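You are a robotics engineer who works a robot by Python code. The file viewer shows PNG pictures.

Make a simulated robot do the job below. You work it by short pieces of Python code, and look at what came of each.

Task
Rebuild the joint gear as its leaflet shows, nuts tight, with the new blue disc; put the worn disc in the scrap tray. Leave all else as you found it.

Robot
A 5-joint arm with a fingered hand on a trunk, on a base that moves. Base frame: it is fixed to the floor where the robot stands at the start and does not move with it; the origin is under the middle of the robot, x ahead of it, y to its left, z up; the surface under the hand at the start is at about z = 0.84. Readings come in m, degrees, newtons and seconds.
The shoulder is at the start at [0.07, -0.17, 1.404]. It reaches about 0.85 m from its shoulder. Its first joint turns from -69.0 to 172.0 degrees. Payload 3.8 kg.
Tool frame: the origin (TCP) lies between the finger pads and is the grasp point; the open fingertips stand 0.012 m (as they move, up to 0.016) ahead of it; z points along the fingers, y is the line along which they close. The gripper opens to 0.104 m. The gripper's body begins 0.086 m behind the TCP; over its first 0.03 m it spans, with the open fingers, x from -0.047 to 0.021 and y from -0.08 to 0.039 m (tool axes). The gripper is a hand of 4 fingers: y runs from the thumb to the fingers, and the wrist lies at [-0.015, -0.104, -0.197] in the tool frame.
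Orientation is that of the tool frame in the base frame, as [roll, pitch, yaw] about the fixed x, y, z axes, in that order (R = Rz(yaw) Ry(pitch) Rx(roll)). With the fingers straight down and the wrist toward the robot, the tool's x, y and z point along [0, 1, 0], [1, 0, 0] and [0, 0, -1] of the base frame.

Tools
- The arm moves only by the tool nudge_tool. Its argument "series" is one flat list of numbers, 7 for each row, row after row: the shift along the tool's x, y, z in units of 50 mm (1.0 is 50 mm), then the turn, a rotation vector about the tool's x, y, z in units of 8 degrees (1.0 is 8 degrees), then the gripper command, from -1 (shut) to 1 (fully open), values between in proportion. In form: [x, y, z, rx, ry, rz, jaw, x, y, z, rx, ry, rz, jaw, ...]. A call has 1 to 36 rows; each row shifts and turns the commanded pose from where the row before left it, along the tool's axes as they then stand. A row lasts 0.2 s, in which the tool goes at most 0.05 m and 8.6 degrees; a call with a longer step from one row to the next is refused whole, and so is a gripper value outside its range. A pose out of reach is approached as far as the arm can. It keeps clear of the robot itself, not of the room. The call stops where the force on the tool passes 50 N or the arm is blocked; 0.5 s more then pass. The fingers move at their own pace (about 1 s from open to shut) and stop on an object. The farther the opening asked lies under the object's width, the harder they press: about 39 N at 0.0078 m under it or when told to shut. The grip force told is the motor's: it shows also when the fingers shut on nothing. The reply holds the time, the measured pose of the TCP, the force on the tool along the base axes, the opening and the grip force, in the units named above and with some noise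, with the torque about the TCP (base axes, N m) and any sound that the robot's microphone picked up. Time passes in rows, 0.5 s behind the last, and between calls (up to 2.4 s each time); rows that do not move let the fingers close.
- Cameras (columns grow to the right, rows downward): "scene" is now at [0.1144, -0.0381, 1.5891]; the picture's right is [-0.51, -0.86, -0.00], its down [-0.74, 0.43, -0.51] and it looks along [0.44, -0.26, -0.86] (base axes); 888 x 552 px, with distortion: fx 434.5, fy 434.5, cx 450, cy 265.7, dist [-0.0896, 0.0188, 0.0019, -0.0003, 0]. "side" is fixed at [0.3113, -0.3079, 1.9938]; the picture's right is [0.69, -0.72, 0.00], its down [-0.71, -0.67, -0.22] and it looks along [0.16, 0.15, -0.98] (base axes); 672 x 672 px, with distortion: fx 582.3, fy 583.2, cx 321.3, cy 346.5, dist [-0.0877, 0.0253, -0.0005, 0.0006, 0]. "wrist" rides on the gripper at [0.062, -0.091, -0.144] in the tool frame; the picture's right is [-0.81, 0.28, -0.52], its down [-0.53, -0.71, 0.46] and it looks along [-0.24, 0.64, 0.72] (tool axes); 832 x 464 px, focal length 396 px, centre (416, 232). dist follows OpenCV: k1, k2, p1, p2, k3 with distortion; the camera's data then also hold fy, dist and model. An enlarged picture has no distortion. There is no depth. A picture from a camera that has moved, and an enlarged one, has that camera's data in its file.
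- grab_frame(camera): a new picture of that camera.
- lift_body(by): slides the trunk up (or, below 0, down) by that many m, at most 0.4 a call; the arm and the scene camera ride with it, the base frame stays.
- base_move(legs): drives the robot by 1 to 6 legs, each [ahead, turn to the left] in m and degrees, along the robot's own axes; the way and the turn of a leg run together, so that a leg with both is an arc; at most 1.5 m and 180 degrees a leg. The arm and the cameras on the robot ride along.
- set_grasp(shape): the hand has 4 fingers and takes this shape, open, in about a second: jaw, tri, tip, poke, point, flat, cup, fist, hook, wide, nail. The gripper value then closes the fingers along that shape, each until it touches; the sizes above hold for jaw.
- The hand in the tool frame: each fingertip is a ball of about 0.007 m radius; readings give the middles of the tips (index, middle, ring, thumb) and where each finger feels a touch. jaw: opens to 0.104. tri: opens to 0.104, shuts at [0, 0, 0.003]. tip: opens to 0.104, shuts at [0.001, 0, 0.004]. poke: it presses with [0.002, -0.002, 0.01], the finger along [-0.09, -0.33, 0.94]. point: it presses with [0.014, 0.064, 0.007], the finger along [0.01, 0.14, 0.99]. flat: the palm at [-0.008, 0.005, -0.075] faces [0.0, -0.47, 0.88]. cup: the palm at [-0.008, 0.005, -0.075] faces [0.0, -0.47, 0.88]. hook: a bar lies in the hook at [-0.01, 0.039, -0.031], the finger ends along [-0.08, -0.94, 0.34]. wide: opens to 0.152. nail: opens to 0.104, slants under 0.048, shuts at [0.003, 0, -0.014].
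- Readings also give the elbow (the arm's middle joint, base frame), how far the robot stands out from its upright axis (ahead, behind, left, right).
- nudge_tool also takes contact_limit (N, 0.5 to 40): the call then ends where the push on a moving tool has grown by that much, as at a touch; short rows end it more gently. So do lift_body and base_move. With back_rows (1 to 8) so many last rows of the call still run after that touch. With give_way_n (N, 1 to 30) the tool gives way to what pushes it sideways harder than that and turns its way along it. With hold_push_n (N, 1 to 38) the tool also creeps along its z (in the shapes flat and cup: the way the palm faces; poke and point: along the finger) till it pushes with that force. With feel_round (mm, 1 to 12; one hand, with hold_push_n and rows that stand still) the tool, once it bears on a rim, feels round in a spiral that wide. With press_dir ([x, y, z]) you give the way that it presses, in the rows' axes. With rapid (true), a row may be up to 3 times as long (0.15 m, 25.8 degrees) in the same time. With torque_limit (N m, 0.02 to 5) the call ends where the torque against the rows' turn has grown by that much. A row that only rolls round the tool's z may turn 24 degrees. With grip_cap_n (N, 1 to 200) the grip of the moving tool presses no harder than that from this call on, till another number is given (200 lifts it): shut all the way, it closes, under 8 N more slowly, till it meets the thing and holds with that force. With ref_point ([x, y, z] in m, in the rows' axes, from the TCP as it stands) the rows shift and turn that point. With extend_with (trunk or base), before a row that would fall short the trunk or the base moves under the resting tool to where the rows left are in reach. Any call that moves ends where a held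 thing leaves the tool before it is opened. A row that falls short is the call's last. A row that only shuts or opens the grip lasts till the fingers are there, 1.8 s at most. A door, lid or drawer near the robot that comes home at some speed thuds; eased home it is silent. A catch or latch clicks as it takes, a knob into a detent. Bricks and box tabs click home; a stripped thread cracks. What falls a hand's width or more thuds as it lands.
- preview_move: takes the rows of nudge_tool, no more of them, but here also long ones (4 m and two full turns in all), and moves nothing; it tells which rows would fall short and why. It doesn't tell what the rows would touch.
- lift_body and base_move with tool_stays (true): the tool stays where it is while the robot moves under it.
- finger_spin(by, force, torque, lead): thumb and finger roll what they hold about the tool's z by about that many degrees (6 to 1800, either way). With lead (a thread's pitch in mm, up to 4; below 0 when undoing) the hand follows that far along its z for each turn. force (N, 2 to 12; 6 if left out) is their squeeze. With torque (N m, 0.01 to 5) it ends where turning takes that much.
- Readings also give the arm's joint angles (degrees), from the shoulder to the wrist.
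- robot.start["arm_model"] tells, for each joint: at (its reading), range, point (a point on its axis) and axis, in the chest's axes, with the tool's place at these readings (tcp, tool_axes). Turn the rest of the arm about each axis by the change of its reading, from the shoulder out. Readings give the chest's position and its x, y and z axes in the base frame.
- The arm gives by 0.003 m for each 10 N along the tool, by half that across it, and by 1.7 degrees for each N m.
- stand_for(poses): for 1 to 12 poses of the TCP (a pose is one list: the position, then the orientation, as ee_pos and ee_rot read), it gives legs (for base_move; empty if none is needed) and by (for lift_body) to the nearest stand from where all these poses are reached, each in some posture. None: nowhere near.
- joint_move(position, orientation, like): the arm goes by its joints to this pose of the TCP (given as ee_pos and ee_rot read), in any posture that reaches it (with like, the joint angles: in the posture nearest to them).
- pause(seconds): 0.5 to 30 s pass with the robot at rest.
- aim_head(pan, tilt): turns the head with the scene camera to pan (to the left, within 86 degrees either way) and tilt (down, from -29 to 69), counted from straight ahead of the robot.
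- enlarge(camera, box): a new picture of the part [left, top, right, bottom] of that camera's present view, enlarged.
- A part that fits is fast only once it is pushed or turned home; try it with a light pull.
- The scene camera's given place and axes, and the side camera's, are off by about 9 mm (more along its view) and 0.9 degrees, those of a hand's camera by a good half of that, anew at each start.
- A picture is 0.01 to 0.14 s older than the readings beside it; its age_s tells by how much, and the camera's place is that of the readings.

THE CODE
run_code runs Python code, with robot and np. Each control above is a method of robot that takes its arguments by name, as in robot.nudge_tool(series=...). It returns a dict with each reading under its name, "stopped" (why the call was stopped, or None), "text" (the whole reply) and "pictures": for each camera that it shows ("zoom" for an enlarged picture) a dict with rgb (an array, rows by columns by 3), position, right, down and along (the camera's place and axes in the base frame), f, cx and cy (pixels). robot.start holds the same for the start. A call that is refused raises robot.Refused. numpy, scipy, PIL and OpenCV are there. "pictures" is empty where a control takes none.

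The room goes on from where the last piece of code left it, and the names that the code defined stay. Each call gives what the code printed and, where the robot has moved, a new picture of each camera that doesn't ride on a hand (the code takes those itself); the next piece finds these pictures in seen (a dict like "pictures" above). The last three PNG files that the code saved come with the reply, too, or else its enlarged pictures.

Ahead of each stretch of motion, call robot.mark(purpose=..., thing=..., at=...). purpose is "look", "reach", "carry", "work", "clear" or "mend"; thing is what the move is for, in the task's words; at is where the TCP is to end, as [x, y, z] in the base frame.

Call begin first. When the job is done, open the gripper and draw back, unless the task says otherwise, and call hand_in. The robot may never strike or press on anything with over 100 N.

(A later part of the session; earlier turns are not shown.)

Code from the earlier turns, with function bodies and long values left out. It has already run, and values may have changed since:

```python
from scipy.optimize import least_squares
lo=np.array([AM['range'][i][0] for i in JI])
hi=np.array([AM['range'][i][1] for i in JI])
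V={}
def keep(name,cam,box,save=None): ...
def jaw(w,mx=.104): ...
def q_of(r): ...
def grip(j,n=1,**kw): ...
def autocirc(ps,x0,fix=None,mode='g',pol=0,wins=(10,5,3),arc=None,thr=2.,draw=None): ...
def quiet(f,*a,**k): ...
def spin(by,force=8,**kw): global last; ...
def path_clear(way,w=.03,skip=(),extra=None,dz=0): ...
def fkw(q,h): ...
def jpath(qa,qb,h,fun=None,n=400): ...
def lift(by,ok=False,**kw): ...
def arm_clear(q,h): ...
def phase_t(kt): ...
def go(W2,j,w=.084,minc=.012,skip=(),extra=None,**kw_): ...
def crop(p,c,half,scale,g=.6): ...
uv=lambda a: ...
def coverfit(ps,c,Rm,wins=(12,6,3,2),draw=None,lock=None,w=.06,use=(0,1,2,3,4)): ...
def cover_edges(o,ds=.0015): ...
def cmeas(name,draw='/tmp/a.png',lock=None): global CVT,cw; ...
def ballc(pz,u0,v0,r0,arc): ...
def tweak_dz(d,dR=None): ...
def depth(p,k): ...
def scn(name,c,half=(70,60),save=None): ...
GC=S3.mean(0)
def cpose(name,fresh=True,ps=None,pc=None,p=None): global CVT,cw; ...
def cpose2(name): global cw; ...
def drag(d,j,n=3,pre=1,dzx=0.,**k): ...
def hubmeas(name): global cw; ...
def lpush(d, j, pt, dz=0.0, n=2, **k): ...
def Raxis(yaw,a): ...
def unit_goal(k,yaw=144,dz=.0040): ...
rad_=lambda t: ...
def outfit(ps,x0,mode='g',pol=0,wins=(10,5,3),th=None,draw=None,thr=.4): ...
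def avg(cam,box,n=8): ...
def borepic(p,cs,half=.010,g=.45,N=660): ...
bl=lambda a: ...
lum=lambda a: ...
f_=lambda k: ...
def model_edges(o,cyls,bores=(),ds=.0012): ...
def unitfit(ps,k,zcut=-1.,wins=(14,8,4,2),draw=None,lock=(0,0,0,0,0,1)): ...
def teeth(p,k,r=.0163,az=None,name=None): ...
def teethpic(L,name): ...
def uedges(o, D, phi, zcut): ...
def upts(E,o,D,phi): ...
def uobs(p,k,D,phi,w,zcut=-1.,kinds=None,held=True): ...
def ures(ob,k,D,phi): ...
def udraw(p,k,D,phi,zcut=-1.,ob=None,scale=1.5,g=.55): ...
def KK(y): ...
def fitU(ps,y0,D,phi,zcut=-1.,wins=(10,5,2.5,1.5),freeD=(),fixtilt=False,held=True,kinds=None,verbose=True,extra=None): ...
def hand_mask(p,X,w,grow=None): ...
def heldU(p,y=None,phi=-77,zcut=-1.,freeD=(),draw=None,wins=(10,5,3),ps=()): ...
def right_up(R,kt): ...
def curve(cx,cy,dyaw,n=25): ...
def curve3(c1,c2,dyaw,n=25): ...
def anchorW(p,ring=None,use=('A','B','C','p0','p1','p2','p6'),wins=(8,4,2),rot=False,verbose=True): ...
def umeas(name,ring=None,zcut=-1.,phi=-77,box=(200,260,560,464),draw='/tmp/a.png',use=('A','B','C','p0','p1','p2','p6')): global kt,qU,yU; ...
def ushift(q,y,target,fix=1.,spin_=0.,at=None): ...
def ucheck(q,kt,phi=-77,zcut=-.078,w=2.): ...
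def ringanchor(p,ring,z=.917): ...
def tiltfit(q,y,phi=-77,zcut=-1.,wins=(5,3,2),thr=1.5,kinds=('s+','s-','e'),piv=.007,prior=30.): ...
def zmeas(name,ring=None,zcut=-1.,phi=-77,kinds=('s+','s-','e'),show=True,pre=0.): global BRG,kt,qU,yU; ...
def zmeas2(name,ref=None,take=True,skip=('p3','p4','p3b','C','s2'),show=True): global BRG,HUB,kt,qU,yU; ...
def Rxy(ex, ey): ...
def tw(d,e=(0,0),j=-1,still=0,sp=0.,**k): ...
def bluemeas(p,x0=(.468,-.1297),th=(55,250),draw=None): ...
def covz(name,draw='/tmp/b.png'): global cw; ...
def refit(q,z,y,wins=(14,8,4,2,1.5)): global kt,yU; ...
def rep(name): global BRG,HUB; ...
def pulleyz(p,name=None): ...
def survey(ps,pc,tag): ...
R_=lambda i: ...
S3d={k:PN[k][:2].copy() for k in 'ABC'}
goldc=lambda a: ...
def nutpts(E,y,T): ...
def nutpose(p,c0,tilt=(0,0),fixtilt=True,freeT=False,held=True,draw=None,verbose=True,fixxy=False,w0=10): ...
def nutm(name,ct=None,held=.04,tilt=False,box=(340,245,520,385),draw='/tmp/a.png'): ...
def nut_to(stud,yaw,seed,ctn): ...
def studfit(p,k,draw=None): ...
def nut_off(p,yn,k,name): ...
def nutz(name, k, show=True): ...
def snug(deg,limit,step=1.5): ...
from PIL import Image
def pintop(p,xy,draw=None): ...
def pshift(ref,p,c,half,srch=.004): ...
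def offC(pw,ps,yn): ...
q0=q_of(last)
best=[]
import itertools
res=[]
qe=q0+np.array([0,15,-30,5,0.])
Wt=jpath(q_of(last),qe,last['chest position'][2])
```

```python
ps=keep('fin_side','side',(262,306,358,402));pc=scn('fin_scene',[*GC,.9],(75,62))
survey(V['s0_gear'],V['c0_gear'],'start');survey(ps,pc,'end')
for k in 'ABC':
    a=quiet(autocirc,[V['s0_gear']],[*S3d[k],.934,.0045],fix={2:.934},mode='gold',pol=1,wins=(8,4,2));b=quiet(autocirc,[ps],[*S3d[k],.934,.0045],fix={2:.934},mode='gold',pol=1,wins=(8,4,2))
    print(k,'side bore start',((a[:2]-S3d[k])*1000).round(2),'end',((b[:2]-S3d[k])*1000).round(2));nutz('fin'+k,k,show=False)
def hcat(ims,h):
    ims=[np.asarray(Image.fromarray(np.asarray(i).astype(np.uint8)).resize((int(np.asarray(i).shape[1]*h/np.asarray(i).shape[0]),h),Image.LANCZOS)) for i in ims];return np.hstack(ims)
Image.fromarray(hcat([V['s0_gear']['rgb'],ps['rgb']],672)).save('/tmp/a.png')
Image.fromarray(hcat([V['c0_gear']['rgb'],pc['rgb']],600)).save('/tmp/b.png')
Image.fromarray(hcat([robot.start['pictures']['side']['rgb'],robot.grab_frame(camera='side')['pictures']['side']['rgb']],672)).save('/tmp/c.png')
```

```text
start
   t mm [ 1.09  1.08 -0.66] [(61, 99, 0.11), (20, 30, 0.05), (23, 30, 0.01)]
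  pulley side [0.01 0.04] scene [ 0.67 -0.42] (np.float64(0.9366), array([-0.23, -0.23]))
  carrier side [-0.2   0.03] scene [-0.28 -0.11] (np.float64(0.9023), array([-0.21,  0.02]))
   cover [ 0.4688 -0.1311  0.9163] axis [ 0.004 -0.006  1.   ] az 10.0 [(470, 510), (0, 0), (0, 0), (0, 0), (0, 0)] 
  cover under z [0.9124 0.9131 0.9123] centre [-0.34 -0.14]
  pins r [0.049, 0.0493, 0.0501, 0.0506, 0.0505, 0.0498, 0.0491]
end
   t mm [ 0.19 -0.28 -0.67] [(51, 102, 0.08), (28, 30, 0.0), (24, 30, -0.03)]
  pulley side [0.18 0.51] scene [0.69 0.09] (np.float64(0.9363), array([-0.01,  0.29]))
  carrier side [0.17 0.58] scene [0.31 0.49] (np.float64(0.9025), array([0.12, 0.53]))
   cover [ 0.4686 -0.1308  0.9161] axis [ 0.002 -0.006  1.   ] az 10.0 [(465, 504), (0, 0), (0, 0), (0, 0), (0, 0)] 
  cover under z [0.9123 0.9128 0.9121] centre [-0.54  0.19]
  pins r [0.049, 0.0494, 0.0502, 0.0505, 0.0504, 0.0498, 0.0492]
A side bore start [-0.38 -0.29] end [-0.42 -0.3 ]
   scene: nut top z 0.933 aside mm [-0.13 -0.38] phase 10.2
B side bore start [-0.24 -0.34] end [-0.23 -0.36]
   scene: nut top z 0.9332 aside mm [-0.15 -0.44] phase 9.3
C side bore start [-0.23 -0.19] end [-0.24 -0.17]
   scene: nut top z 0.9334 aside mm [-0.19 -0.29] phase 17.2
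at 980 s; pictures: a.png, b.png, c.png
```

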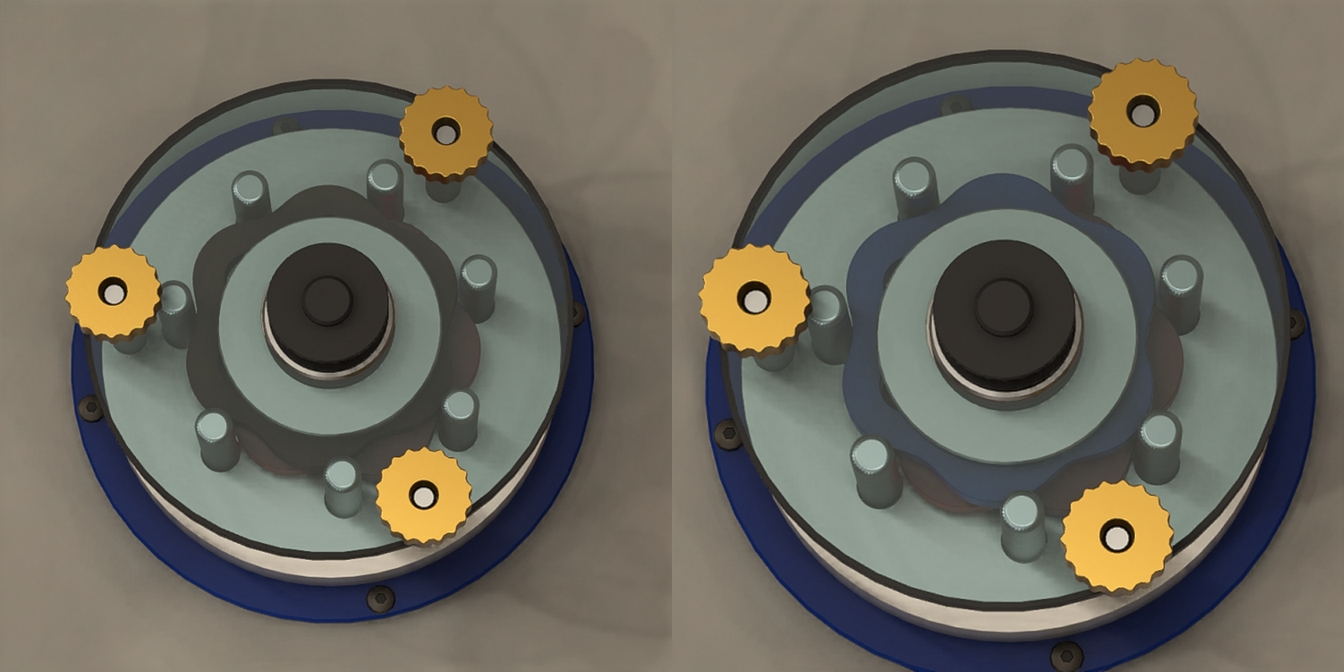

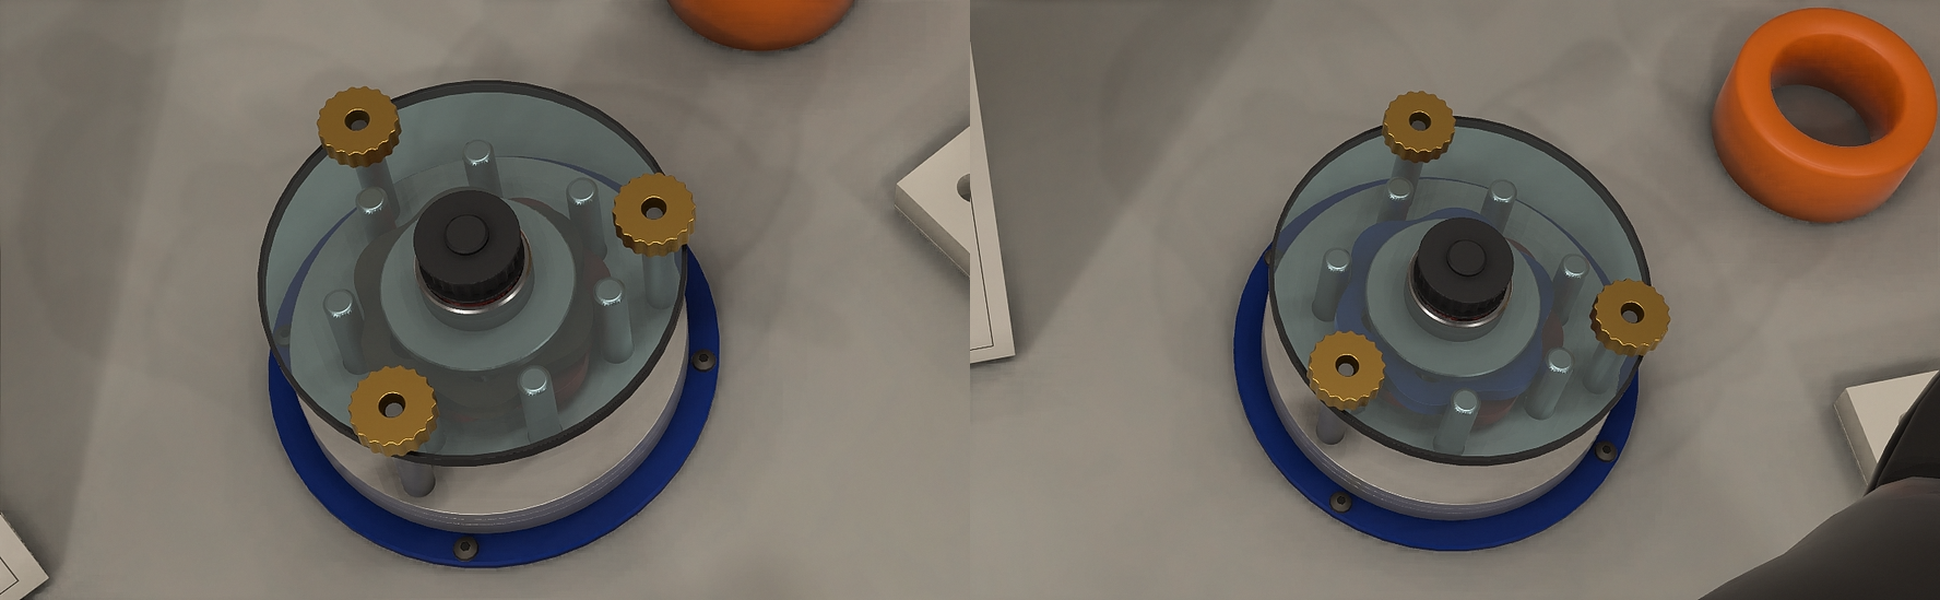

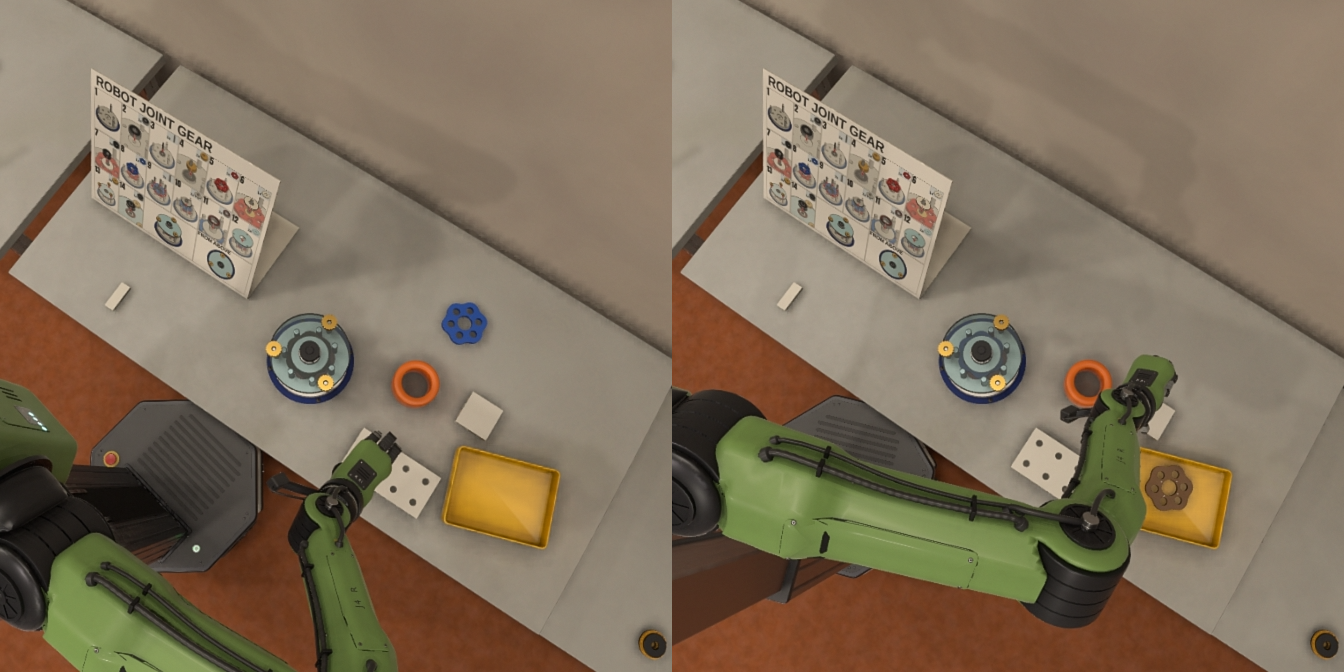

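```python
a=keep('fin_leaf','scene',(175,180,445,365),'/tmp/a.png')
b=keep('fin_tray','side',(420,420,580,570),'/tmp/b.png')
```

```text
at 983 s; pictures: a.png, b.png
```

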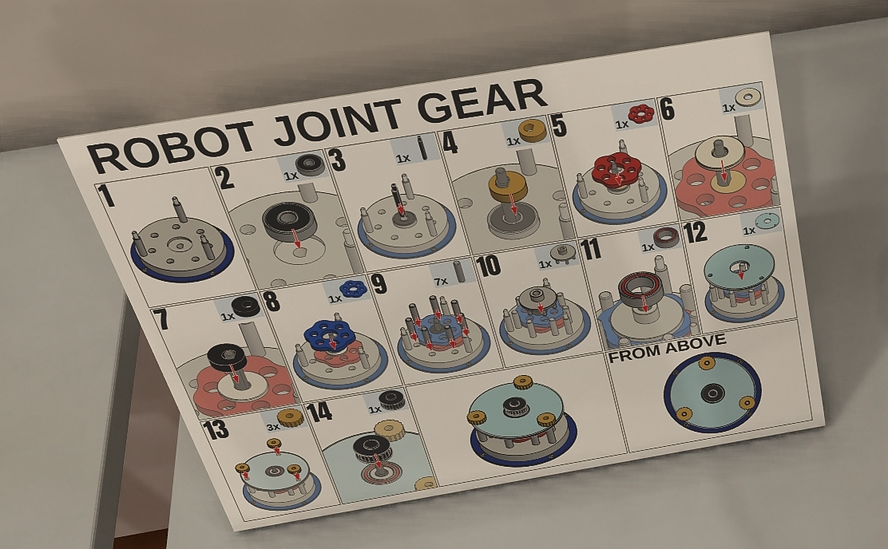

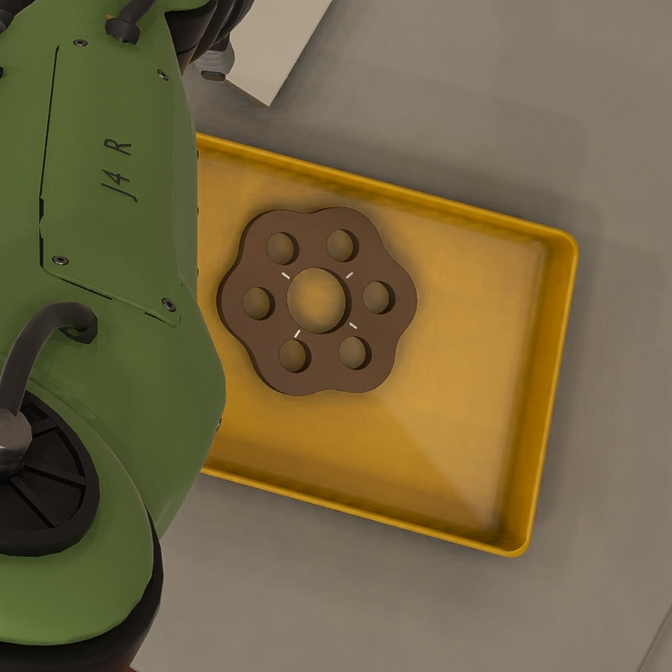

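Request:
hand_in()

```text
Handed in.
```

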